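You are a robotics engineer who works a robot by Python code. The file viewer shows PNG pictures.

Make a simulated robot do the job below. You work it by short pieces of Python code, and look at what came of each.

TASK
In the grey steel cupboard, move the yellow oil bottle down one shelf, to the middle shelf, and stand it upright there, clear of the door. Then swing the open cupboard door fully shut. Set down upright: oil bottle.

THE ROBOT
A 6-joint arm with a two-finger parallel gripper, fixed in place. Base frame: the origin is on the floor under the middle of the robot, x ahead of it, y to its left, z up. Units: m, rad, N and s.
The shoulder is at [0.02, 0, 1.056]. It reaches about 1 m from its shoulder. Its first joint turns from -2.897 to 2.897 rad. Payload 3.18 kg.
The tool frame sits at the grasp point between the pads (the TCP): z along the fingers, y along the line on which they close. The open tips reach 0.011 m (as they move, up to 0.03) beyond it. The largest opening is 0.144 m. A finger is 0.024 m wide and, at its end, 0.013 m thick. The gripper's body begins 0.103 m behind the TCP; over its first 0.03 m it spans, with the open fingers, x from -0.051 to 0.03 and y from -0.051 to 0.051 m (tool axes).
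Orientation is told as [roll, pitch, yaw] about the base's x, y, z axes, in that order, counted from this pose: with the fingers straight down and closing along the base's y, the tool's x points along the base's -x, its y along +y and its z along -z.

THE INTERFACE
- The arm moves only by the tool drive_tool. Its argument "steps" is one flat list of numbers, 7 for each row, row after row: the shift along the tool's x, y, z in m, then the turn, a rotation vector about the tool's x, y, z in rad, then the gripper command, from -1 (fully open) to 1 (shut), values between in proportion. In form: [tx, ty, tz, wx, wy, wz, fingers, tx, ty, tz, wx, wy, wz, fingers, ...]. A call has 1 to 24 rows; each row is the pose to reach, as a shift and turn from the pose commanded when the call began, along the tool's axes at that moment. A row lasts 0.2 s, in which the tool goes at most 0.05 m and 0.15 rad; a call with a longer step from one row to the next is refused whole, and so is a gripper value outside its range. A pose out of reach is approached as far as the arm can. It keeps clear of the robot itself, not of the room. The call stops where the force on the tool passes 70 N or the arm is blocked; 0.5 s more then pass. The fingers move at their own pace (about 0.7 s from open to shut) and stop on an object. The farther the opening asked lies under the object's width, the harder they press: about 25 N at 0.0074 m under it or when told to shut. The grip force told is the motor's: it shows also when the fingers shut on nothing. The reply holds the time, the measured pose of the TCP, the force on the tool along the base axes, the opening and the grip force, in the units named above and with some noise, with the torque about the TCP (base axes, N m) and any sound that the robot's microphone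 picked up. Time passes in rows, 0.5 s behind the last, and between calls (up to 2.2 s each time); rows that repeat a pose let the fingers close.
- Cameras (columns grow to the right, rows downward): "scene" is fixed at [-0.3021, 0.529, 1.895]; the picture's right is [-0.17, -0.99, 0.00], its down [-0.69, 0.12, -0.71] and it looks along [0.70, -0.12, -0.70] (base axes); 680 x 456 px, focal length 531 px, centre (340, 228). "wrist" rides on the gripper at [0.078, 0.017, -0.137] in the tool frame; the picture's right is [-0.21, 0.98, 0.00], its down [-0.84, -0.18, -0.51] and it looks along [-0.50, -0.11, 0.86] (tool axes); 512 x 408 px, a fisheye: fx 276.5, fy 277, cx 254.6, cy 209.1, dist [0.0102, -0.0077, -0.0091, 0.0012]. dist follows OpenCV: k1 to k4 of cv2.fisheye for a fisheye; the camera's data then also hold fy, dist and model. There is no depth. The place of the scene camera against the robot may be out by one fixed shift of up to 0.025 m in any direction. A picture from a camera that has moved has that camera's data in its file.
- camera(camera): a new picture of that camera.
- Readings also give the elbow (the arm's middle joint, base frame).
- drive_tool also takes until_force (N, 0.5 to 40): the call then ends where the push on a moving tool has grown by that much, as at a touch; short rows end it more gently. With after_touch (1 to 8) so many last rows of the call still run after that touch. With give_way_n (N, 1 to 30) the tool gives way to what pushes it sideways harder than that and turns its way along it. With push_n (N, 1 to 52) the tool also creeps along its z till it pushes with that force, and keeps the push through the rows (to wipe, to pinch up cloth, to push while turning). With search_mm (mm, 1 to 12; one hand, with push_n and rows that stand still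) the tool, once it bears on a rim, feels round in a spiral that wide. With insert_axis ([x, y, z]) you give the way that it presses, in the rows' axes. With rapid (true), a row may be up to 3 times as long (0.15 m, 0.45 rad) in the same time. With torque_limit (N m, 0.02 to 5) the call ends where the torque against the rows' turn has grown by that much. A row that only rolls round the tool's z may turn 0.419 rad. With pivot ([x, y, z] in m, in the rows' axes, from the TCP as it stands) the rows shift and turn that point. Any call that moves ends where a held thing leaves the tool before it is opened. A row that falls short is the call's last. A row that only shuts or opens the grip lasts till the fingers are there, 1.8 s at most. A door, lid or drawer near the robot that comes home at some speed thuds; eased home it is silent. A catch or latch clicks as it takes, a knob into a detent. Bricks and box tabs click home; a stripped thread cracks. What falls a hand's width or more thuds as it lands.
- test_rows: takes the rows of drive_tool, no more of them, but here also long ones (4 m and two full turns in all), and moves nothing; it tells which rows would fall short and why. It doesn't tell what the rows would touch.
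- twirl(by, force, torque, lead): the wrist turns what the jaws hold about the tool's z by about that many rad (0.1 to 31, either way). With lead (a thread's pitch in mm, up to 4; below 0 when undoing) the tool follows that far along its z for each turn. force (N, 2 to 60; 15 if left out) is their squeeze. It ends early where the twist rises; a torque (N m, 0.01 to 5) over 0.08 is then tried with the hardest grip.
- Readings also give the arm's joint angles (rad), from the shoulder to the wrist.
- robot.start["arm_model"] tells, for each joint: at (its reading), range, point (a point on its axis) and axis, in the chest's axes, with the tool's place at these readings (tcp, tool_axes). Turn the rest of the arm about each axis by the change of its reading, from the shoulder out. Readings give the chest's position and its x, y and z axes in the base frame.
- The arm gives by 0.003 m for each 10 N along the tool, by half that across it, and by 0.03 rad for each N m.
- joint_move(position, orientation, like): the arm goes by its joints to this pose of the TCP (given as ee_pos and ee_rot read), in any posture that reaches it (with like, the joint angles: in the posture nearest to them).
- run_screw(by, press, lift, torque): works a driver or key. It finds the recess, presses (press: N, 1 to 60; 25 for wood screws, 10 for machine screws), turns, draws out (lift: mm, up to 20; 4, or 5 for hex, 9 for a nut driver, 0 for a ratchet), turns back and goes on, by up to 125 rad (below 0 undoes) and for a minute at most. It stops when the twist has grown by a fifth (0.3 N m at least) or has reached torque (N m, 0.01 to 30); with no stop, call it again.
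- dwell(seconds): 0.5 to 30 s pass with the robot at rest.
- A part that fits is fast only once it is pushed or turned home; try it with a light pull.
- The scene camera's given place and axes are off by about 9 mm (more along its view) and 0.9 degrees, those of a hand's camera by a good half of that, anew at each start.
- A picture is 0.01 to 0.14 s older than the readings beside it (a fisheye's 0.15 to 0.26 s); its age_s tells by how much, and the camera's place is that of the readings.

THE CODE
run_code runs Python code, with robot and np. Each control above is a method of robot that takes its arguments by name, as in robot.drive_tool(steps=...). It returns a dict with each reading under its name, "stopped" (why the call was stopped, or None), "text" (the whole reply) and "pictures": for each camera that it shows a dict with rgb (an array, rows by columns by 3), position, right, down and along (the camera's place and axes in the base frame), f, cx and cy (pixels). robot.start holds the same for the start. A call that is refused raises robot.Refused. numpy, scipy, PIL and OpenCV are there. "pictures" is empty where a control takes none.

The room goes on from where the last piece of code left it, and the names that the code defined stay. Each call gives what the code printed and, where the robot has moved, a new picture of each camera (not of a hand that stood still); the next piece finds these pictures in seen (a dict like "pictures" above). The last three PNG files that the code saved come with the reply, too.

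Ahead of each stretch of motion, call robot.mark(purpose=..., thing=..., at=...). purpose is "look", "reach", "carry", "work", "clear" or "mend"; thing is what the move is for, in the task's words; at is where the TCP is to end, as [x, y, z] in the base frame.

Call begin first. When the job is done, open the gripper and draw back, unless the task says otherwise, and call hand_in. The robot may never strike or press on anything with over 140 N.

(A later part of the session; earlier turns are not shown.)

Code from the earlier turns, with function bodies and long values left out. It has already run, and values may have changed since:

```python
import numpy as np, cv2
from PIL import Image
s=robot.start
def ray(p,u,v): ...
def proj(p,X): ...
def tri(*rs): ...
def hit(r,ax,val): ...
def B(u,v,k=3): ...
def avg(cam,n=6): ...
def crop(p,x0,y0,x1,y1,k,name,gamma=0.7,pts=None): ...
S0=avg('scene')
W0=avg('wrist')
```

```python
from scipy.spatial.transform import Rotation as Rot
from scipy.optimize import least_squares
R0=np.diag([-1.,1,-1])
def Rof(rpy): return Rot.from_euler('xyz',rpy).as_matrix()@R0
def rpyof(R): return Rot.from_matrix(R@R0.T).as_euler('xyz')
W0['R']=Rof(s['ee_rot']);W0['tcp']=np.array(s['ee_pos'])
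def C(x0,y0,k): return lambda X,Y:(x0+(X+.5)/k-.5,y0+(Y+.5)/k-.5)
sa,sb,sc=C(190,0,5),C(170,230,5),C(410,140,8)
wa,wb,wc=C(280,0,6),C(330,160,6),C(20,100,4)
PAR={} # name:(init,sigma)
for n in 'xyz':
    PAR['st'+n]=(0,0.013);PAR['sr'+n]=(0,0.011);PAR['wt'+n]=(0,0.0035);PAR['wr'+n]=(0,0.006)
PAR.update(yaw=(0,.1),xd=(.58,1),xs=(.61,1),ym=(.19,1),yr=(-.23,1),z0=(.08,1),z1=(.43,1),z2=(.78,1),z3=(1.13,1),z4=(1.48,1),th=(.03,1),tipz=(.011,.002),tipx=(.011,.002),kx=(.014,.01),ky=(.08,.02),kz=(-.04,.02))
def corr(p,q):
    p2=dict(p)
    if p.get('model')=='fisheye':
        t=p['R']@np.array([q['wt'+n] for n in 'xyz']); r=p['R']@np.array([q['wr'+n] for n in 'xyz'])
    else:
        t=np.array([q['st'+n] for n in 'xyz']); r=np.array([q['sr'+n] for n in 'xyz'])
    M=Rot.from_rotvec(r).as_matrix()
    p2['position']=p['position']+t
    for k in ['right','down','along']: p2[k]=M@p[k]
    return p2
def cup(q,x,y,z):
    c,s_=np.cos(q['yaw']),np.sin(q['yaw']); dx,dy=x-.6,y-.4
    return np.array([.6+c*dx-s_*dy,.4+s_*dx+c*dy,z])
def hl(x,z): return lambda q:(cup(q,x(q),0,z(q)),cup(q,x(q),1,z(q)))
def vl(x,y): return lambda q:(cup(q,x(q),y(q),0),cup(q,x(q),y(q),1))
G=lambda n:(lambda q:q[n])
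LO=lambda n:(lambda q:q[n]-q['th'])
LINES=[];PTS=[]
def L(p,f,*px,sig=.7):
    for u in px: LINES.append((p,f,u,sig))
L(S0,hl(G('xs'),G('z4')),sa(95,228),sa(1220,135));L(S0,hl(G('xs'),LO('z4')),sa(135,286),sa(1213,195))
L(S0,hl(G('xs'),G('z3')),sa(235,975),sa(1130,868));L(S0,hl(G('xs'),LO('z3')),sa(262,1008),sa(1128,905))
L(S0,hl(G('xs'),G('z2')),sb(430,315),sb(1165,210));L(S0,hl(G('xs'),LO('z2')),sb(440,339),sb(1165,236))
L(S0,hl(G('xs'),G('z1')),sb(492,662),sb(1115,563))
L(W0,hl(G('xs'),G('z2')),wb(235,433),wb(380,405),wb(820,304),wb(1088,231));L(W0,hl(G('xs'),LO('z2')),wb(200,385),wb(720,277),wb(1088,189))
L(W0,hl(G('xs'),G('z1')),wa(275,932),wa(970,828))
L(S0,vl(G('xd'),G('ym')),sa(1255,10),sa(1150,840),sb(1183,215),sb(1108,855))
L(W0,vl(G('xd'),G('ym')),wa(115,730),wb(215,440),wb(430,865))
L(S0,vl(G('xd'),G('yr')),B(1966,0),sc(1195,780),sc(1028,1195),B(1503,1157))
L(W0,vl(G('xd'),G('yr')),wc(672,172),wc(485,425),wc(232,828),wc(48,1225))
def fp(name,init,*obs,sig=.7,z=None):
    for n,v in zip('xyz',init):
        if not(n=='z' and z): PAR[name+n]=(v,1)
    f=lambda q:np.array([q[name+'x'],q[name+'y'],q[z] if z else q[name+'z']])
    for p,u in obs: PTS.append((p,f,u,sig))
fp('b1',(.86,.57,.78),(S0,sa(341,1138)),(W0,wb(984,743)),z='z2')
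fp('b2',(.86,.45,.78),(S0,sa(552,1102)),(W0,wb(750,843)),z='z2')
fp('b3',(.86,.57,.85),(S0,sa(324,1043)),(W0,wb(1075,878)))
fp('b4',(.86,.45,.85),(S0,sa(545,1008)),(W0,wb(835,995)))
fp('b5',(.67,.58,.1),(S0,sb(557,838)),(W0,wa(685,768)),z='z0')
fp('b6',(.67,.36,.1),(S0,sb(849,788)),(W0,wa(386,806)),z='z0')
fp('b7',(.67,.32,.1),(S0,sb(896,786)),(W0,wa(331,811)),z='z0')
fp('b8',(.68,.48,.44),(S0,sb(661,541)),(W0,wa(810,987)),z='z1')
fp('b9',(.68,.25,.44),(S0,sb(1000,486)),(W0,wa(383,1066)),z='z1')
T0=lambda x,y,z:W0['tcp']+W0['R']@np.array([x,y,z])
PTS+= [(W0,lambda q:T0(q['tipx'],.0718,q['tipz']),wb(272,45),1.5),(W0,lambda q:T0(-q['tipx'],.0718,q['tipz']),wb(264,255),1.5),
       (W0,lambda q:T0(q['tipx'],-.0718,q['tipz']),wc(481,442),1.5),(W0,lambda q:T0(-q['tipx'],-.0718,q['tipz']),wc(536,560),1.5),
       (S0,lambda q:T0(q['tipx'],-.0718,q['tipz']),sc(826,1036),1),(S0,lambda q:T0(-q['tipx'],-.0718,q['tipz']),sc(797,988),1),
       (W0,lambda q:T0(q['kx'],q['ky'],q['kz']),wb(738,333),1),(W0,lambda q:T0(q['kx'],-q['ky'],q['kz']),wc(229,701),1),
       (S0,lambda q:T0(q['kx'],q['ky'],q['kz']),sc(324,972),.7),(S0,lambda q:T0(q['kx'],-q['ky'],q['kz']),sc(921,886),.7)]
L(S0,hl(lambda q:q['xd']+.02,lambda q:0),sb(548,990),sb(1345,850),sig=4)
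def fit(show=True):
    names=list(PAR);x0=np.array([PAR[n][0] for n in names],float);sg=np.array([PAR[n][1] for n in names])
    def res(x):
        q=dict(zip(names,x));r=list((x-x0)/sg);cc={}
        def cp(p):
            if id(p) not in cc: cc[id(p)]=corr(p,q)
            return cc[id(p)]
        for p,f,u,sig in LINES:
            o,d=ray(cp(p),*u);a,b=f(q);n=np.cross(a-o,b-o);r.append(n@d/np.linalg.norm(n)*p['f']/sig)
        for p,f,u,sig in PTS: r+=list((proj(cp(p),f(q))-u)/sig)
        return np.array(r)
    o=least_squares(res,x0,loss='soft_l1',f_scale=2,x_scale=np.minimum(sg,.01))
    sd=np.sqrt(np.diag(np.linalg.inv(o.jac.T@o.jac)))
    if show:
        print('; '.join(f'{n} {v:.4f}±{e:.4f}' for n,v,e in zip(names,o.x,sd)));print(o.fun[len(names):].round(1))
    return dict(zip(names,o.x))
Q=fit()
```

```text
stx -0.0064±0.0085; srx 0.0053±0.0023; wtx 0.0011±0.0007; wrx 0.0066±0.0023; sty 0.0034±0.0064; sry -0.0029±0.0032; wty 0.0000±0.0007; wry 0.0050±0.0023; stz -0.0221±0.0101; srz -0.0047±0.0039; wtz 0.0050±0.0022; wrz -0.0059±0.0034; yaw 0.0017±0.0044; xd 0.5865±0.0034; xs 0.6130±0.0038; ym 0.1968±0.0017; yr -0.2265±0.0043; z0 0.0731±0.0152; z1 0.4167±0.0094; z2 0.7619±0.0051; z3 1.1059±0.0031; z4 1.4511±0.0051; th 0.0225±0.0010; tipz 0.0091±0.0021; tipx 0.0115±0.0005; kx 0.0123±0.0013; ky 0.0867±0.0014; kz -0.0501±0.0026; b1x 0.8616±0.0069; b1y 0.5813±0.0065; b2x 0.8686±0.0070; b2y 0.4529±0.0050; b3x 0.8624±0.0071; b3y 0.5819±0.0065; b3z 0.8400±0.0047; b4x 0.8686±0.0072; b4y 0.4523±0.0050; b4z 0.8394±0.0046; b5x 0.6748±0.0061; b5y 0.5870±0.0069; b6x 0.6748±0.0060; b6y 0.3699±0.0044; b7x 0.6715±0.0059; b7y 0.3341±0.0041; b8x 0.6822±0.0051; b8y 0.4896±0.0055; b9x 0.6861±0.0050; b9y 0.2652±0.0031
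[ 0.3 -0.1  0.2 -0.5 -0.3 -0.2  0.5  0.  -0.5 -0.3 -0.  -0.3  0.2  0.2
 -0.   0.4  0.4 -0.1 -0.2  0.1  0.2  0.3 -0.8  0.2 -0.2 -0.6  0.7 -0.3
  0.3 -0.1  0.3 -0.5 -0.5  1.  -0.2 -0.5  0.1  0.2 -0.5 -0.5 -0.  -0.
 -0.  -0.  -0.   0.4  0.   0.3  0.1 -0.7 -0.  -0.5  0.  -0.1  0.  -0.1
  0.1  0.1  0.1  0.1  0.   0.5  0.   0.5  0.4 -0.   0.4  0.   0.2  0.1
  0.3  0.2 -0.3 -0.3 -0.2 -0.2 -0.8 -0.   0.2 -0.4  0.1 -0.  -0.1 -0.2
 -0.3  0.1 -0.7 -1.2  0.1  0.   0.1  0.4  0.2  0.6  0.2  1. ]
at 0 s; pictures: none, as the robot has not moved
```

```python
Sc=corr(S0,Q);Wc=corr(W0,Q)
print('bottle front bottom',hit(ray(Sc,*sa(418,912)),2,Q['z3']))
print('funnel',hit(ray(Sc,*sa(520,583)),2,Q['z3']),'blk',hit(ray(Sc,*sa(1065,765)),2,Q['z3']),'back',hit(ray(Sc,*sa(180,495)),2,Q['z3']))
print('shelf left',hit(ray(Sc,*sa(235,975)),2,Q['z3']),hit(ray(Wc,*wa(1027,828)),2,Q['z1']))
print('mid stack',hit(ray(Sc,*sa(826,1092)),2,Q['z2']),hit(ray(Sc,*sa(1033,1074)),2,Q['z2']))
for z in (.06,.075):
  print('door bottom',z,[hit(ray(Wc,*wa(*u)),2,z) for u in [(680,8),(698,300),(704,600),(704,0)]])
def az(p,u):
    o,d=ray(p,*u);return o[:2].round(4),round(d[1]/d[0],4)
print('inner free',[az(Sc,u) for u in [B(330,0),sb(57,10),sb(398,1128)]])
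print('outer free',[az(Sc,u) for u in [B(265,0),sb(0,110),sb(353,1128)]])
print('hinge side',[az(Sc,u) for u in [sa(52,30),sa(240,1010),sb(543,1100)]])
print('wrist hinge',[az(Wc,u) for u in [wa(800,680),wa(1380,980)]])
print('bottle l',[az(Sc,u) for u in [sa(308,670),sa(332,860)]],'r',[az(Sc,u) for u in [sa(483,660),sa(497,850)]])
print('handle R',[hit(ray(Sc,*u),0,Q['xd']) for u in [sc(219,312),sc(172,600),sc(220,165)]])
for z in (.8,.85,.9):print('bench',hit(ray(Sc,*B(493,1055)),2,z),hit(ray(Sc,*B(513,745)),2,z),hit(ray(Sc,*B(0,1130)),2,z))
print('handle L',[hit(ray(Sc,*u),0,x) for x in(.2,.23) for u in [sb(180,635),sb(125,690),sb(235,795)]])
```

```text
bottle front bottom [0.641  0.5219 1.1059]
funnel [0.9043 0.4452 1.1059] blk [0.6957 0.2043 1.1059] back [1.0274 0.62   1.1059]
shelf left [0.6119 0.6055 1.1059] [0.6141 0.6198 0.4167]
mid stack [0.8484 0.2869 0.7619] [0.8411 0.1586 0.7619]
door bottom 0.06 [array([0.1635, 0.6514, 0.06  ]), array([0.3628, 0.6296, 0.06  ]), array([0.5636, 0.6136, 0.06  ]), array([0.1569, 0.6708, 0.06  ])]
door bottom 0.075 [array([0.1663, 0.6432, 0.075 ]), array([0.3626, 0.6218, 0.075 ]), array([0.5605, 0.606 , 0.075 ]), array([0.1597, 0.6623, 0.075 ])]
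inner free [(array([-0.3085,  0.5324]), np.float64(0.2331)), (array([-0.3085,  0.5324]), np.float64(0.2311)), (array([-0.3085,  0.5324]), np.float64(0.2286))]
outer free [(array([-0.3085,  0.5324]), np.float64(0.2687)), (array([-0.3085,  0.5324]), np.float64(0.2735)), (array([-0.3085,  0.5324]), np.float64(0.2646))]
hinge side [(array([-0.3085,  0.5324]), np.float64(0.0818)), (array([-0.3085,  0.5324]), np.float64(0.0801)), (array([-0.3085,  0.5324]), np.float64(0.1043))]
wrist hinge [(array([0.3527, 0.0929]), np.float64(2.1851)), (array([0.3527, 0.0929]), np.float64(2.2268))]
bottle l [(array([-0.3085,  0.5324]), np.float64(0.024)), (array([-0.3085,  0.5324]), np.float64(0.0257))] r [(array([-0.3085,  0.5324]), np.float64(-0.0528)), (array([-0.3085,  0.5324]), np.float64(-0.0513))]
handle R [array([0.5865, 0.1523, 1.1046]), array([0.5865, 0.153 , 0.9925]), array([0.5865, 0.1587, 1.1577])]
bench [0.4426 0.8236 0.8   ] [0.782  0.8247 0.8   ] [0.4421 1.1857 0.8   ]
bench [0.4076 0.81   0.85  ] [0.7312 0.8111 0.85  ] [0.4071 1.1552 0.85  ]
bench [0.3726 0.7964 0.9   ] [0.6804 0.7975 0.9   ] [0.3721 1.1248 0.9   ]
handle L [array([0.2   , 0.6703, 1.1143]), array([0.2   , 0.6933, 1.0872]), array([0.2   , 0.6698, 1.01  ]), array([0.23  , 0.6785, 1.0696]), array([0.23  , 0.7028, 1.0409]), array([0.23  , 0.6779, 0.9591])]
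at 0 s; pictures: none, as the robot has not moved
```

```python
print('cap',hit(ray(Sc,*sa(375,505)),0,.677),'shoulder',hit(ray(Sc,*sa(395,660)),0,.677))
AM=s['arm_model'];CH=np.array(s['chest position'])
def fk(qq):
    R=np.eye(3);t=np.zeros(3);pts=[]
    for i in range(7):
        p=np.array(AM['point'][i]);a=np.array(AM['axis'][i]);pts.append(R@p+t+CH)
        Ri=Rot.from_rotvec(a*(qq[i]-AM['at'][i])).as_matrix()
        t=t+R@(p-Ri@p);R=R@Ri
    return R@np.array(AM['tcp'])+t+CH,R@np.array(AM['tool_axes']).T,pts
IDX=[0,1,3,4,5,6];RG=np.array(AM['range'])
def ik(P,R,q0):
    def f(x):
        qq=np.zeros(7);qq[IDX]=x;p,r,_=fk(qq);return np.r_[p-P,.3*Rot.from_matrix(r@R.T).as_rotvec()]
    o=least_squares(f,np.clip(np.array(q0)[IDX],RG[IDX,0]+1e-4,RG[IDX,1]-1e-4),bounds=(RG[IDX,0],RG[IDX,1]));qq=np.zeros(7);qq[IDX]=o.x
    return qq,np.linalg.norm(o.fun)
def Rt(azd,dn): return Rof([0,-np.radians(90-dn),np.radians(azd)])
def gw(w): return float(np.clip(1-2*w/.144,-1,1))
CMD=[np.array(s['ee_pos']),Rof([0,0,0])]
def rows(path):
    P0,Rc=CMD;out=[]
    for P,R,g in path: out+=list(Rc.T@(P-P0))+list(Rot.from_matrix(Rc.T@R).as_rotvec())+[g]
    return [float(x) for x in out]
def chk(path,q0,start=None):
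    pp,pr=start or CMD
    for P,R,g in path:
        q0,e=ik(P,R,q0);pts=fk(q0)[2]
        print(P.round(3),'d %.3f r %.3f g %.2f'%(np.linalg.norm(P-pp),Rot.from_matrix(pr.T@R).magnitude(),g),q0[IDX].round(2),'e %.3f'%e,'wr',pts[5].round(2),'el',pts[3].round(2));pp,pr=P,R
    return q0
LAST=s
def go(path,**kw):
    global LAST
    r=robot.drive_tool(steps=rows(path),**kw);LAST=r
    if r['stopped']: CMD[:]=[np.array(r['ee_pos']),Rof(r['ee_rot'])]
    else: CMD[:]=[path[-1][0].copy(),path[-1][1].copy()]
    print(r['text']);print('stopped',r['stopped'],'cmd',CMD[0].round(4),rpyof(CMD[1]).round(3));return r
def ease(n,a=.25):
    t=(np.arange(n)+.5)/n;v=np.minimum(1,np.minimum(t,1-t)/a);return np.cumsum(v)/v.sum()
def bez(cp,us):
    cp=np.array(cp,float);T=np.linspace(0,1,400);P=np.repeat(cp[None],400,0)
    while P.shape[1]>1:P=P[:,:-1]*(1-T)[:,None,None]+P[:,1:]*T[:,None,None]
    P=P[:,0];l=np.r_[0,np.cumsum(np.linalg.norm(np.diff(P,axis=0),axis=1))]
    return np.array([np.interp(np.array(us)*l[-1],l,P[:,i]) for i in range(3)]).T
def slerp(A,Bm,u): return A@Rot.from_rotvec(u*Rot.from_matrix(A.T@Bm).as_rotvec()).as_matrix()
RG_=Rt(28,18);BOT=np.array([.677,.519,1.198])
pre=BOT-.16*RG_[:,2]
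us=ease(16)
path=[(P,slerp(CMD[1],RG_,u),gw(.144+(0.114-.144)*u)) for P,u in zip(bez([CMD[0],[.42,.2,1.08],pre-.12*RG_[:,2]-[0,0,.03],pre],us),us)]
qq=chk(path,s['joint angles'])
print(robot.test_rows(steps=rows(path))['text'])
chk([(BOT,RG_,0),(BOT+[-.15,-.08,.02],RG_,0),(np.array([.53,.38,.88]),RG_,0),(np.array([.72,.45,.855]),RG_,0)],qq)
```

```text
cap [0.677  0.519  1.2938] shoulder [0.677  0.5183 1.2175]
[0.431 0.08  0.961] d 0.005 r 0.014 g -1.00 [-0.19  0.27  2.05  0.    0.81  0.19] e 0.000 wr [0.43 0.08 1.23] el [0.16 0.03 1.43]
[0.43  0.091 0.972] d 0.016 r 0.042 g -0.98 [-0.22  0.23  2.06  0.    0.8   0.2 ] e 0.000 wr [0.42 0.09 1.24] el [0.14 0.03 1.43]
[0.429 0.11  0.99 ] d 0.026 r 0.070 g -0.96 [-0.26  0.18  2.08  0.    0.77  0.22] e 0.000 wr [0.4  0.1  1.25] el [0.12 0.03 1.44]
[0.428 0.137 1.016] d 0.037 r 0.097 g -0.93 [-0.33  0.11  2.09 -0.02  0.73  0.27] e 0.000 wr [0.37 0.12 1.28] el [0.1  0.03 1.44]
[0.429 0.168 1.045] d 0.042 r 0.111 g -0.90 [-0.41  0.05  2.1  -0.06  0.68  0.34] e 0.000 wr [0.35 0.14 1.3 ] el [0.07 0.02 1.45]
[0.431 0.199 1.074] d 0.042 r 0.111 g -0.86 [-0.49 -0.    2.09 -0.12  0.64  0.43] e 0.000 wr [0.33 0.17 1.32] el [0.05 0.02 1.45]
[0.434 0.23  1.102] d 0.042 r 0.111 g -0.83 [-0.57 -0.03  2.08 -0.22  0.59  0.54] e 0.000 wr [0.31 0.19 1.33] el [0.04 0.01 1.45]
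[0.439 0.262 1.129] d 0.042 r 0.111 g -0.79 [-0.65 -0.04  2.05 -0.34  0.55  0.67] e 0.000 wr [0.29 0.21 1.34] el [0.04 0.01 1.45]
[0.446 0.294 1.156] d 0.042 r 0.111 g -0.76 [-0.72 -0.04  2.02 -0.49  0.51  0.82] e 0.000 wr [0.28 0.23 1.35] el [0.04 0.01 1.45]
[0.456 0.327 1.182] d 0.042 r 0.111 g -0.72 [-0.78 -0.02  1.98 -0.67  0.47  0.98] e 0.000 wr [0.27 0.25 1.36] el [0.04 0.02 1.45]
[0.468 0.359 1.206] d 0.042 r 0.111 g -0.69 [-0.83  0.01  1.94 -0.88  0.43  1.15] e 0.000 wr [0.27 0.27 1.36] el [0.05 0.03 1.45]
[0.485 0.391 1.227] d 0.042 r 0.111 g -0.65 [-0.85  0.06  1.89 -1.12  0.4   1.35] e 0.000 wr [0.28 0.29 1.36] el [0.06 0.05 1.45]
[0.506 0.419 1.241] d 0.037 r 0.097 g -0.62 [-0.86  0.12  1.84 -1.37  0.37  1.56] e 0.000 wr [0.29 0.31 1.35] el [0.08 0.06 1.44]
[0.525 0.436 1.247] d 0.026 r 0.070 g -0.60 [-0.85  0.17  1.8  -1.6   0.35  1.76] e 0.000 wr [0.3  0.32 1.34] el [0.09 0.08 1.44]
[0.538 0.445 1.248] d 0.016 r 0.042 g -0.59 [-0.84  0.2   1.78 -1.77  0.34  1.9 ] e 0.000 wr [0.32 0.33 1.33] el [0.1  0.09 1.43]
[0.543 0.448 1.247] d 0.005 r 0.014 g -0.58 [-0.83  0.22  1.78 -1.83  0.34  1.96] e 0.000 wr [0.32 0.33 1.33] el [0.1  0.09 1.43]
every row is in reach
[0.677 0.519 1.198] d 0.561 r 1.336 g 0.00 [-0.74  0.62  1.29 -1.62  0.24  1.7 ] e 0.000 wr [0.45 0.4  1.28] el [0.21 0.18 1.36]
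[0.527 0.439 1.218] d 0.171 r 0.000 g 0.00 [-0.85  0.2   1.89 -2.06  0.39  2.21] e 0.000 wr [0.3  0.32 1.3 ] el [0.1  0.09 1.43]
[0.53 0.38 0.88] d 0.343 r 0.000 g 0.00 [-0.76  0.76  2.16 -2.79  0.96  3.  ] e 0.036 wr [0.32 0.28 0.99] el [0.24 0.21 1.31]
[0.72  0.45  0.855] d 0.204 r 0.000 g 0.00 [-0.63  1.1   1.46 -2.86  0.69  2.97] e 0.013 wr [0.49 0.35 0.94] el [0.32 0.22 1.2 ]
at 0 s; pictures: scene, wrist
```

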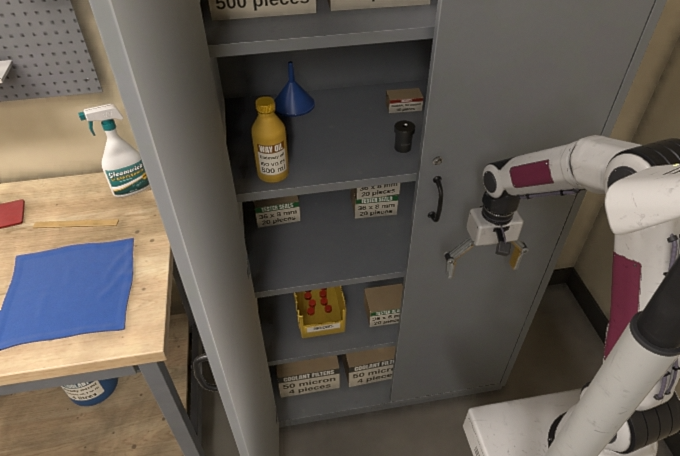

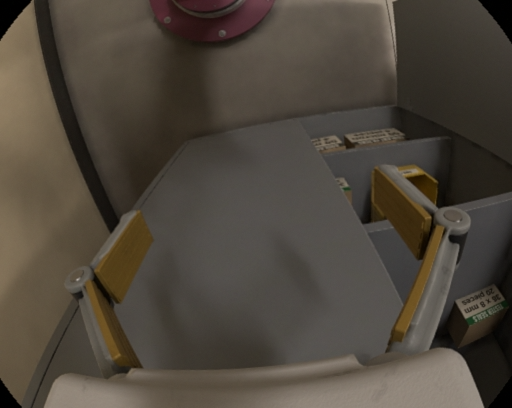

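```python
RG_=Rt(35,5);BOT=np.array([.677,.519,1.184])
pre=BOT-.155*RG_[:,2]
qa,_=ik(CMD[0],CMD[1],s['joint angles']);qb,e=ik(pre,RG_,[-.7,.3,0,1.9,0,-.5,0]);print(qb,e)
us=ease(16)
def ss(u,a=0,b=1):
    t=np.clip((u-a)/(b-a),0,1);return t*t*(3-2*t)
path=[]
for u in us:
    qq=qa+(qb-qa)*u
    qq[0]=qa[0]+(qb-qa)[0]*(1-(1-u)**1.8)
    qq[1]-=.12*np.sin(np.pi*u); qq[3]+=.12*np.sin(np.pi*u)
    qq[4]=qb[4]*ss(u,.65,1);qq[6]=qa[6]*(1-ss(u,0,.65))+qb[6]*ss(u,.65,1)
    P,R,_=fk(qq);path.append((P,Rot.from_matrix(R).as_matrix(),gw(.144+(0.114-.144)*u)))
path[-1]=(pre,RG_,gw(.114))
qq=chk(path,s['joint angles'])
for P,R,g in path: print([(P+R@np.array([-.012,y,.025])).round(3) for y in(-.085,.085)])
ext=[(BOT,RG_,0),(BOT+[-.16,-.11,.02],RG_,0),(np.array([.52,.36,.87]),RG_,0),(np.array([.705,.45,.84]),RG_,0)]
chk(ext,qq)
print(robot.test_rows(steps=rows(path+ext)))
```

```text
[-0.7256325   0.28619596  0.          2.04041608  0.18319784 -0.67632599
 -0.13342049] 1.2442407334589297e-12
[0.433 0.081 0.958] d 0.005 r 0.019 g -1.00 [-0.19  0.28  2.04  0.    0.81  0.18] e 0.000 wr [0.43 0.08 1.22] el [0.16 0.03 1.43]
[0.438 0.095 0.96 ] d 0.015 r 0.056 g -0.98 [-0.22  0.26  2.06  0.    0.76  0.18] e 0.000 wr [0.42 0.09 1.23] el [0.16 0.03 1.43]
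[0.446 0.119 0.964] d 0.025 r 0.096 g -0.96 [-0.27  0.25  2.08  0.    0.68  0.17] e 0.000 wr [0.41 0.11 1.23] el [0.15 0.04 1.43]
[0.456 0.152 0.973] d 0.036 r 0.137 g -0.93 [-0.33  0.22  2.1   0.    0.57  0.15] e 0.000 wr [0.39 0.13 1.23] el [0.14 0.04 1.43]
[0.465 0.19  0.986] d 0.041 r 0.158 g -0.90 [-0.4   0.2   2.13  0.    0.45  0.12] e 0.000 wr [0.38 0.15 1.23] el [0.13 0.05 1.44]
[0.473 0.227 1.002] d 0.041 r 0.156 g -0.86 [-0.46  0.18  2.14  0.    0.32  0.09] e 0.000 wr [0.36 0.17 1.24] el [0.12 0.05 1.44]
[0.48  0.263 1.02 ] d 0.042 r 0.152 g -0.83 [-0.52  0.17  2.16  0.    0.2   0.05] e 0.000 wr [0.35 0.19 1.24] el [0.11 0.05 1.44]
[0.486 0.299 1.041] d 0.042 r 0.145 g -0.79 [-0.57  0.16  2.16 -0.    0.07  0.02] e 0.000 wr [0.33 0.2  1.24] el [0.11 0.06 1.44]
[0.493 0.333 1.065] d 0.042 r 0.137 g -0.76 [-0.61  0.17  2.16  0.   -0.05  0.01] e 0.000 wr [0.33 0.22 1.24] el [0.1  0.06 1.44]
[0.5   0.365 1.09 ] d 0.041 r 0.131 g -0.72 [-0.65  0.18  2.14  0.   -0.18 -0.  ] e 0.000 wr [0.32 0.23 1.23] el [0.11 0.07 1.44]
[0.508 0.392 1.116] d 0.039 r 0.125 g -0.69 [-0.68  0.2   2.13  0.04 -0.3  -0.03] e 0.000 wr [0.32 0.24 1.23] el [0.11 0.07 1.44]
[0.521 0.412 1.143] d 0.035 r 0.123 g -0.65 [-0.7   0.23  2.1   0.1  -0.43 -0.07] e 0.000 wr [0.32 0.26 1.23] el [0.12 0.08 1.43]
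[0.534 0.422 1.167] d 0.029 r 0.108 g -0.62 [-0.72  0.25  2.08  0.15 -0.54 -0.11] e 0.000 wr [0.33 0.27 1.23] el [0.12 0.09 1.43]
[0.543 0.427 1.184] d 0.020 r 0.077 g -0.60 [-0.72  0.27  2.06  0.18 -0.61 -0.13] e 0.000 wr [0.33 0.27 1.22] el [0.13 0.09 1.43]
[0.549 0.43  1.194] d 0.012 r 0.046 g -0.59 [-0.73  0.28  2.04  0.18 -0.66 -0.13] e 0.000 wr [0.33 0.28 1.22] el [0.13 0.1  1.42]
[0.551 0.43  1.198] d 0.004 r 0.016 g -0.58 [-0.73  0.29  2.04  0.18 -0.68 -0.13] e 0.000 wr [0.33 0.28 1.22] el [0.13 0.1  1.42]
[array([ 0.446, -0.004,  0.933]), array([0.444, 0.166, 0.933])]
[array([0.455, 0.011, 0.935]), array([0.448, 0.181, 0.937])]
[array([0.47 , 0.036, 0.939]), array([0.453, 0.205, 0.943])]
[array([0.489, 0.072, 0.949]), array([0.457, 0.239, 0.955])]
[array([0.508, 0.115, 0.963]), array([0.46 , 0.277, 0.971])]
[array([0.525, 0.157, 0.982]), array([0.461, 0.315, 0.989])]
[array([0.54 , 0.199, 1.004]), array([0.462, 0.351, 1.01 ])]
[array([0.553, 0.24 , 1.03 ]), array([0.464, 0.385, 1.033])]
[array([0.564, 0.279, 1.057]), array([0.466, 0.418, 1.058])]
[array([0.573, 0.314, 1.086]), array([0.47 , 0.45 , 1.086])]
[array([0.583, 0.343, 1.116]), array([0.478, 0.476, 1.116])]
[array([0.595, 0.361, 1.146]), array([0.491, 0.496, 1.147])]
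[array([0.606, 0.37 , 1.173]), array([0.505, 0.507, 1.173])]
[array([0.614, 0.374, 1.192]), array([0.516, 0.512, 1.192])]
[array([0.619, 0.375, 1.203]), array([0.521, 0.514, 1.203])]
[array([0.621, 0.376, 1.207]), array([0.523, 0.515, 1.207])]
[0.677 0.519 1.184] d 0.555 r 1.582 g 0.00 [-0.69  0.64  1.48  0.19 -0.47 -0.16] e 0.000 wr [0.46 0.37 1.21] el [0.22 0.17 1.35]
[0.517 0.409 1.204] d 0.195 r 0.000 g 0.00 [-0.74  0.19  2.16  0.2  -0.7  -0.15] e 0.000 wr [0.3  0.26 1.23] el [0.1  0.08 1.44]
[0.52 0.36 0.87] d 0.338 r 0.000 g 0.00 [-0.63  1.02  2.25  0.02 -1.61  0.  ] e 0.000 wr [0.3  0.21 0.89] el [0.31 0.21 1.23]
[0.705 0.45  0.84 ] d 0.208 r 0.000 g 0.00 [-0.57  1.22  1.5  -0.05 -1.07  0.02] e 0.000 wr [0.49 0.3  0.86] el [0.34 0.21 1.16]
{'stopped': None, 'text': 'every row is in reach', 'every row is in reach': '', 'pictures': {}}
at 0 s; pictures: scene, wrist
```

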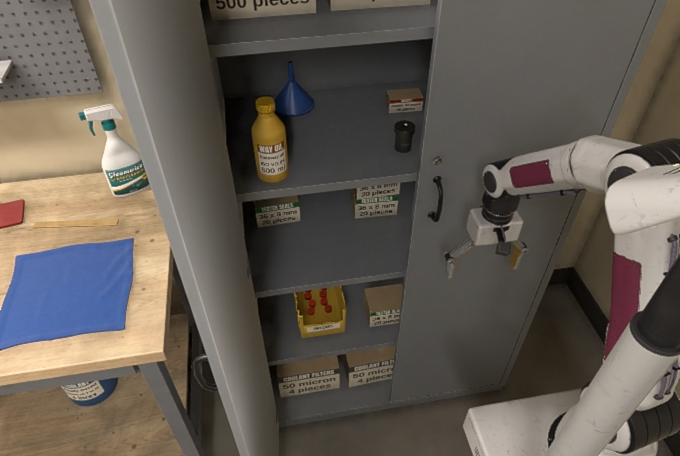

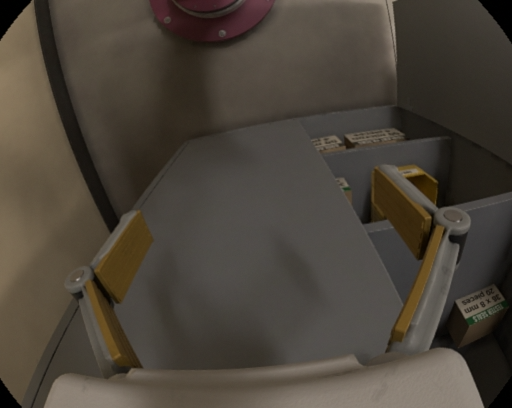

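```python
pre=BOT-.17*RG_[:,2]
qb,e=ik(pre,RG_,[-.7,.3,0,1.9,0,-.5,0])
us=ease(18);path=[]
for u in us:
    qq=qa+(qb-qa)*u
    qq[0]=qa[0]+(qb-qa)[0]*(1-(1-u)**1.9)
    qq[1]-=.21*np.sin(np.pi*u); qq[3]+=.19*np.sin(np.pi*u)
    qq[4]=qb[4]*ss(u,.65,1);qq[6]=qa[6]*(1-ss(u,0,.65))+qb[6]*ss(u,.65,1)
    P,R,_=fk(qq);path.append((P,Rot.from_matrix(R).as_matrix(),gw(.144+(0.114-.144)*u)))
path[-1]=(pre,RG_,gw(.114))
qq=chk(path,s['joint angles'])
for P,R,g in path:
    f=P+R@np.array([-.012,-.085,.02]);print(f.round(3),np.hypot(f[0]-.55,f[1]-.152).round(3))
print(robot.test_rows(steps=rows(path+ext))['text'])
```

```text
code9:7: RuntimeWarning: invalid value encountered in scalar power
  qq[0]=qa[0]+(qb-qa)[0]*(1-(1-u)**1.9)
numpy/linalg/_linalg.py:2431: RuntimeWarning: invalid value encountered in det
  r = _umath_linalg.det(a, signature=signature)
Traceback (most recent call last):
  File "code9", line 10, in <module>
    P,R,_=fk(qq);path.append((P,Rot.from_matrix(R).as_matrix(),gw(.144+(0.114-.144)*u)))
                                ~~~~~~~~~~~~~~~^^^
numpy.linalg.LinAlgError: SVD did not converge
at 0 s; pictures: none, as the robot has not moved
```

```python
def ease(n,a=.25):
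    t=(np.arange(n)+.5)/n;v=np.minimum(1,np.minimum(t,1-t)/a);return np.clip(np.cumsum(v)/v.sum(),0,1)
us=ease(18);path=[]
for u in us:
    qq=qa+(qb-qa)*u
    qq[0]=qa[0]+(qb-qa)[0]*(1-(1-u)**1.9)
    qq[1]-=.21*np.sin(np.pi*u); qq[3]+=.19*np.sin(np.pi*u)
    qq[4]=qb[4]*ss(u,.65,1);qq[6]=qa[6]*(1-ss(u,0,.65))+qb[6]*ss(u,.65,1)
    P,R,_=fk(qq);path.append((P,Rot.from_matrix(R).as_matrix(),gw(.144+(0.114-.144)*u)))
path[-1]=(pre,RG_,gw(.114))
qq=chk(path,s['joint angles'])
for P,R,g in path:
    f=P+R@np.array([-.012,-.085,.02]);print(f.round(3),np.hypot(f[0]-.55,f[1]-.152).round(3))
print(robot.test_rows(steps=rows(path+ext))['text'])
```

```text
[0.432 0.08  0.958] d 0.004 r 0.015 g -1.00 [-0.19  0.27  2.05  0.    0.81  0.18] e 0.000 wr [0.43 0.08 1.22] el [0.16 0.03 1.43]
[0.434 0.091 0.961] d 0.012 r 0.046 g -0.99 [-0.22  0.26  2.06  0.    0.77  0.18] e 0.000 wr [0.42 0.09 1.23] el [0.15 0.03 1.43]
[0.436 0.11  0.967] d 0.019 r 0.078 g -0.97 [-0.26  0.23  2.09  0.    0.71  0.18] e 0.000 wr [0.41 0.1  1.23] el [0.14 0.03 1.43]
[0.439 0.135 0.976] d 0.027 r 0.111 g -0.95 [-0.31  0.19  2.12  0.    0.62  0.16] e 0.000 wr [0.39 0.12 1.24] el [0.13 0.03 1.44]
[0.441 0.167 0.989] d 0.034 r 0.144 g -0.91 [-0.38  0.15  2.16  0.    0.51  0.14] e 0.000 wr [0.36 0.14 1.24] el [0.11 0.04 1.44]
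[0.444 0.198 1.004] d 0.034 r 0.143 g -0.88 [-0.44  0.11  2.2   0.    0.4   0.11] e 0.000 wr [0.34 0.15 1.25] el [0.09 0.03 1.44]
[0.446 0.228 1.02 ] d 0.034 r 0.140 g -0.85 [-0.49  0.08  2.23  0.    0.29  0.08] e 0.000 wr [0.32 0.16 1.25] el [0.08 0.03 1.45]
[0.449 0.257 1.038] d 0.035 r 0.135 g -0.82 [-0.54  0.06  2.25  0.    0.18  0.05] e 0.000 wr [0.31 0.17 1.25] el [0.07 0.03 1.45]
[0.453 0.286 1.057] d 0.035 r 0.128 g -0.79 [-0.58  0.06  2.25 -0.    0.07  0.02] e 0.000 wr [0.3  0.18 1.25] el [0.07 0.03 1.45]
[0.459 0.315 1.078] d 0.036 r 0.121 g -0.76 [-0.62  0.06  2.25  0.   -0.05  0.01] e 0.000 wr [0.29 0.2  1.25] el [0.07 0.04 1.45]
[0.466 0.343 1.099] d 0.036 r 0.115 g -0.73 [-0.65  0.07  2.24 -0.   -0.16  0.  ] e 0.000 wr [0.29 0.21 1.25] el [0.07 0.04 1.45]
[0.476 0.368 1.121] d 0.035 r 0.109 g -0.70 [-0.68  0.1   2.22  0.02 -0.27 -0.01] e 0.000 wr [0.29 0.22 1.24] el [0.08 0.05 1.44]
[0.489 0.389 1.143] d 0.033 r 0.106 g -0.67 [-0.7   0.13  2.19  0.07 -0.38 -0.05] e 0.000 wr [0.3  0.23 1.24] el [0.09 0.06 1.44]
[0.506 0.404 1.164] d 0.031 r 0.106 g -0.64 [-0.72  0.17  2.16  0.13 -0.49 -0.09] e 0.000 wr [0.3  0.25 1.23] el [0.1  0.07 1.44]
[0.521 0.413 1.179] d 0.023 r 0.082 g -0.61 [-0.73  0.21  2.13  0.17 -0.58 -0.12] e 0.000 wr [0.31 0.26 1.23] el [0.11 0.08 1.43]
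[0.531 0.418 1.19 ] d 0.016 r 0.059 g -0.60 [-0.73  0.23  2.1   0.18 -0.64 -0.13] e 0.000 wr [0.32 0.26 1.23] el [0.12 0.09 1.43]
[0.536 0.421 1.197] d 0.009 r 0.035 g -0.59 [-0.73  0.25  2.09  0.19 -0.68 -0.13] e 0.000 wr [0.32 0.27 1.22] el [0.12 0.09 1.43]
[0.538 0.422 1.199] d 0.003 r 0.012 g -0.58 [-0.73  0.25  2.09  0.19 -0.69 -0.13] e 0.000 wr [0.32 0.27 1.22] el [0.12 0.09 1.43]
[ 0.445 -0.005  0.938] 0.189
[0.449 0.007 0.941] 0.177
[0.457 0.026 0.946] 0.156
[0.467 0.054 0.956] 0.128
[0.479 0.089 0.97 ] 0.095
[0.489 0.124 0.986] 0.067
[0.499 0.159 1.006] 0.051
[0.509 0.193 1.027] 0.058
[0.518 0.227 1.05 ] 0.081
[0.527 0.259 1.074] 0.109
[0.537 0.29  1.098] 0.138
[0.547 0.317 1.122] 0.165
[0.56  0.337 1.146] 0.185
[0.576 0.35  1.17 ] 0.2
[0.589 0.357 1.187] 0.209
[0.598 0.361 1.199] 0.214
[0.603 0.363 1.207] 0.218
[0.604 0.364 1.209] 0.219
every row is in reach
at 0 s; pictures: scene, wrist
```

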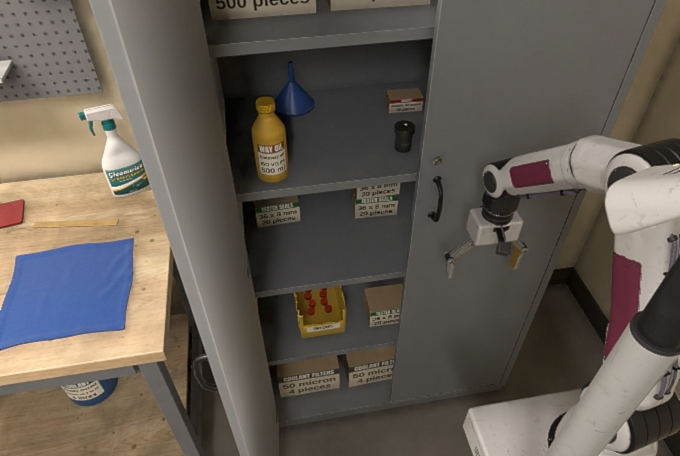

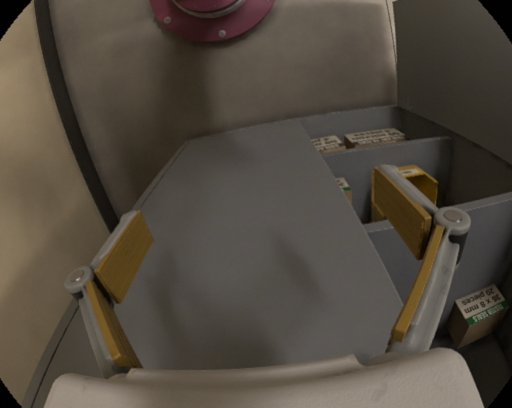

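```python
robot.mark(purpose='reach',thing='yellow oil bottle',at=[float(x) for x in pre])
r=go(path)
def snap(n=4):
    S=avg('scene',n);W=avg('wrist',n)
    # tool pose from camera pose
    A0=np.c_[W0['right'],W0['down'],W0['along']];A=np.c_[W['right'],W['down'],W['along']]
    M=Rot.from_matrix(A@A0.T).as_matrix();W['R']=M@W0['R'];W['tcp']=W['position']+M@(W0['tcp']-W0['position'])
    return S,W
S1,W1=snap()
def circ(c,r,z,n=40): return [np.array([c[0]+r*np.cos(a),c[1]+r*np.sin(a),z]) for a in np.linspace(0,2*np.pi,n)]
pts=circ(BOT,.0375,1.106)+circ(BOT,.0375,1.2175)+circ(BOT,.018,1.294)+[cup(Q,Q['xs'],y,z) for y in np.linspace(.2,.62,40) for z in (Q['z3'],Q['z4']-Q['th'])]+[cup(Q,Q['xd'],Q['ym'],z) for z in np.linspace(1,1.6,40)]
crop(corr(W1,Q),0,0,512,408,3,'a.png',pts=pts)
```

```text
t: 4.2
ee_pos: [0.54, 0.423, 1.199]
ee_rot: [-0.019, -1.483, 0.631]
wrist_force: [-0.4, 0.0, 0.5]
ft_torque: [0.02, -0.01, -0.01]
grip_width: 0.1159
finger_force: 0.0
joint angles: [-0.728, 0.257, 0.0, 2.08, 0.183, -0.686, -0.134]
elbow: [0.1214, 0.0914, 1.4266]
joints allow a turn about the tool's z of: [3.142, -2.793]
chest position: [-0.0, 0.0004, 1.057]
chest axes: [[1.0, 0.0, 0.0], [0.0, 1.0, 0.0], [0.0, 0.0, 1.0]]
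stopped None cmd [0.5383 0.4219 1.1988] [ 0.    -1.484  0.611]
at 4 s; pictures: scene, wrist, a.png
```

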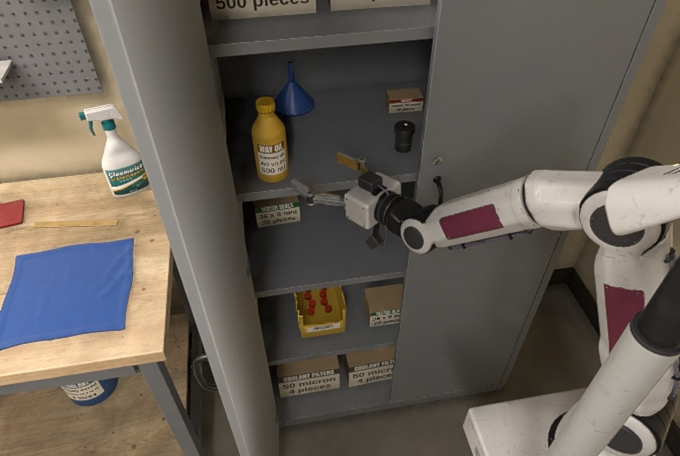

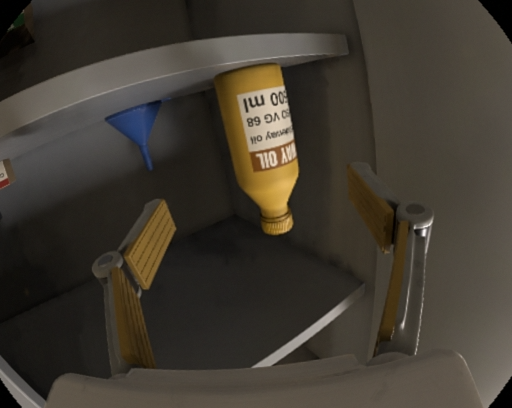

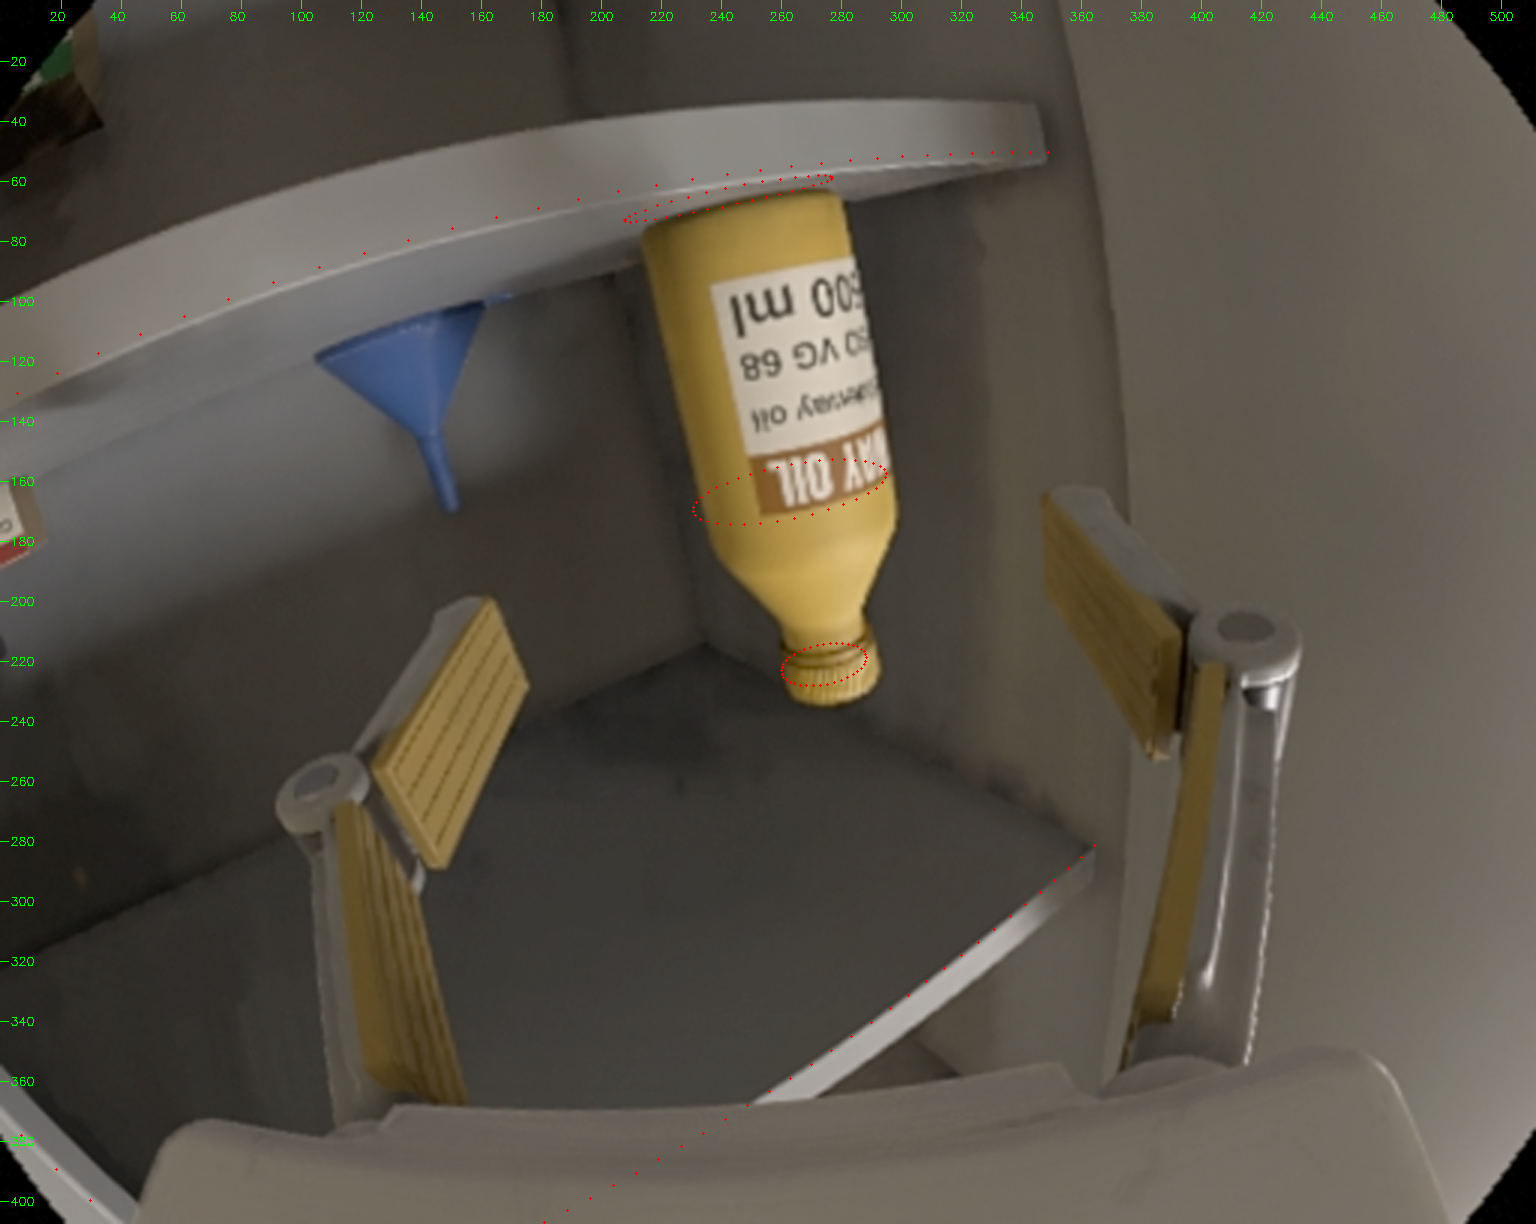

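```python
L(W1,hl(G('xs'),G('z3')),B(20,400),B(400,252),B(850,173),B(1040,161))
L(W1,hl(G('xs'),LO('z3')),B(5,305),B(400,157),B(800,100),B(1030,102))
L(W1,hl(G('xs'),LO('z4')),B(1088,850),B(757,1102));L(W1,hl(G('xs'),G('z4')),B(1092,880),B(815,1098))
PAR.update(bx=(.677,1),by=(.519,1),br=(.0375,1),yl=(.62,1))
def tang(p,sg):
    def f(q):
        o=corr(p,q)['position'];c=np.array([q['bx'],q['by']])-o[:2];a=np.arctan2(c[1],c[0])+sg*np.arcsin(q['br']/np.linalg.norm(c))
        X=o+np.array([np.cos(a),np.sin(a),0]);return X,X+[0,0,1]
    return f
L(W1,tang(W1,1),B(842,205),B(896,490));L(W1,tang(W1,-1),B(644,250),B(707,520))
L(S0,tang(S0,1),sa(308,670),sa(332,860));L(S0,tang(S0,-1),sa(483,660),sa(497,850))
fp('fun',(.95,.45,1.23),(S0,sa(502,313)),(W1,B(452,511)))
PTS+=[(W1,lambda q:cup(q,q['xs'],q['yl'],q['z3']),B(1047,161),1),(W1,lambda q:cup(q,q['xs'],q['yl'],q['z4']-q['th']),B(1093,848),1),(W0,lambda q:cup(q,q['xs'],q['yl'],q['z1']),wa(1027,828),1)]
Q=fit()
crop(S1,220,80,460,270,6,'a.png')
print(W1['tcp'])
```

```text
stx -0.0048±0.0057; srx 0.0062±0.0021; wtx 0.0009±0.0007; wrx 0.0046±0.0018; sty 0.0034±0.0051; sry -0.0012±0.0029; wty -0.0004±0.0005; wry 0.0071±0.0018; stz -0.0188±0.0062; srz -0.0050±0.0028; wtz 0.0032±0.0013; wrz -0.0069±0.0018; yaw -0.0001±0.0029; xd 0.5869±0.0025; xs 0.6121±0.0021; ym 0.1972±0.0011; yr -0.2253±0.0032; z0 0.0770±0.0116; z1 0.4184±0.0064; z2 0.7639±0.0034; z3 1.1085±0.0007; z4 1.4535±0.0028; th 0.0227±0.0005; tipz 0.0078±0.0015; tipx 0.0115±0.0005; kx 0.0121±0.0012; ky 0.0869±0.0013; kz -0.0514±0.0020; b1x 0.8603±0.0045; b1y 0.5818±0.0041; b2x 0.8672±0.0045; b2y 0.4533±0.0032; b3x 0.8614±0.0052; b3y 0.5824±0.0042; b3z 0.8418±0.0038; b4x 0.8678±0.0053; b4y 0.4529±0.0033; b4z 0.8409±0.0037; b5x 0.6719±0.0045; b5y 0.5880±0.0049; b6x 0.6719±0.0044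; b6y 0.3713±0.0033; b7x 0.6685±0.0043; b7y 0.3355±0.0031; b8x 0.6808±0.0033; b8y 0.4907±0.0036; b9x 0.6846±0.0032; b9y 0.2663±0.0023; bx 0.6713±0.0048; by 0.5195±0.0032; br 0.0363±0.0007; yl 0.6199±0.0032; funx 0.9520±0.0062; funy 0.4395±0.0021; funz 1.2358±0.0016
[ 0.3 -0.2  0.3 -0.4 -0.4 -0.2  0.4  0.1 -0.5 -0.2 -0.  -0.1  0.   0.2
  0.1  0.5  0.3 -0.3 -0.1  0.   0.1  0.1 -1.3  0.3 -0.1 -0.6  0.6 -1.
  0.1  0.1  0.3 -0.3 -0.3  1.3 -0.1 -0.4 -0.  -0.  -0.6 -0.5 -1.2 -0.7
  1.6  0.6  0.3 -0.1 -0.   0.1 -0.8 -0.1  0.5  0.4  1.2 -0.4 -0.4 -0.4
 -0.2 -1.2  1.5  0.5 -0.   0.1 -0.   0.1  0.   0.4  0.1  0.4  0.1 -0.6
 -0.  -0.5  0.  -0.   0.  -0.   0.1  0.1  0.1  0.1  0.   0.5  0.   0.5
  0.4 -0.   0.4  0.   0.2  0.3  0.2  0.2 -0.3 -0.2 -0.3 -0.2 -0.9 -0.
  0.1 -0.5  0.2 -0.1 -0.  -0.2 -0.2  0.1 -0.6 -1.2  0.1 -0.   0.2  0.5
  0.3  0.6  0.4  0.9  0.5 -0.2  0.3 -0.3  0.3 -0.5 -0.2  0.1 -0.3 -0.1]
[0.5395803  0.4216529  1.19867366]
at 4 s; pictures: a.png
```

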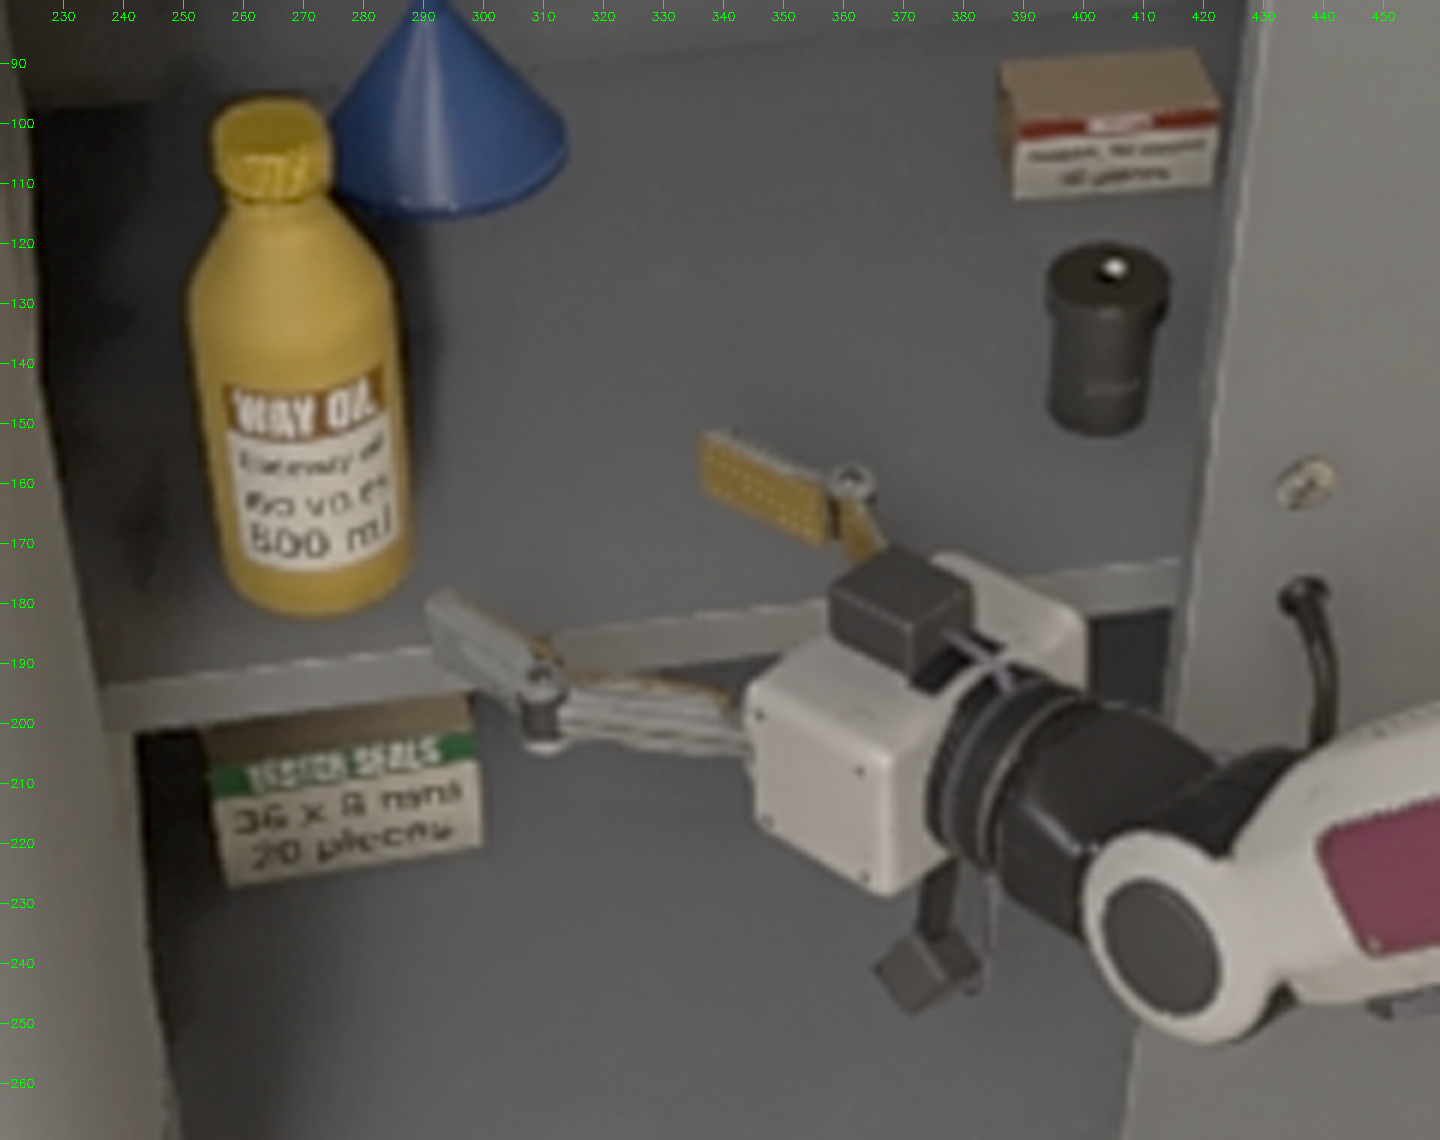

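```python
BOT=np.array([.6725,.5205,1.190])
P0=CMD[0].copy()
path=[(P0+(BOT-P0)*u,RG_,gw(.114)) for u in ease(8,.4)]
path[-1]=(BOT,RG_,gw(.10))
path+=[(BOT,RG_,gw(w)) for w in (.085,.072,0)]
robot.mark(purpose='reach',thing='yellow oil bottle',at=[float(x) for x in BOT])
r=go(path)
```

```text
t: 7.8
ee_pos: [0.6736, 0.5214, 1.1898]
ee_rot: [-0.008, -1.481, 0.618]
wrist_force: [-0.3, -0.1, -0.1]
mean force: [0.05, -0.16, 0.01]
ft_torque: [-0.01, 0.04, 0.0]
grip_width: 0.0697
finger_force: 24.3
joint angles: [-0.703, 0.63, 0.0, 1.477, 0.209, -0.456, -0.182]
elbow: [0.2199, 0.1689, 1.3542]
joints allow a turn about the tool's z of: [3.142, -2.793]
chest position: [-0.0, 0.0004, 1.057]
chest axes: [[1.0, 0.0, 0.0], [0.0, 1.0, 0.0], [0.0, 0.0, 1.0]]
stopped None cmd [0.6725 0.5205 1.19  ] [ 0.    -1.484  0.611]
at 8 s; pictures: scene, wrist
```

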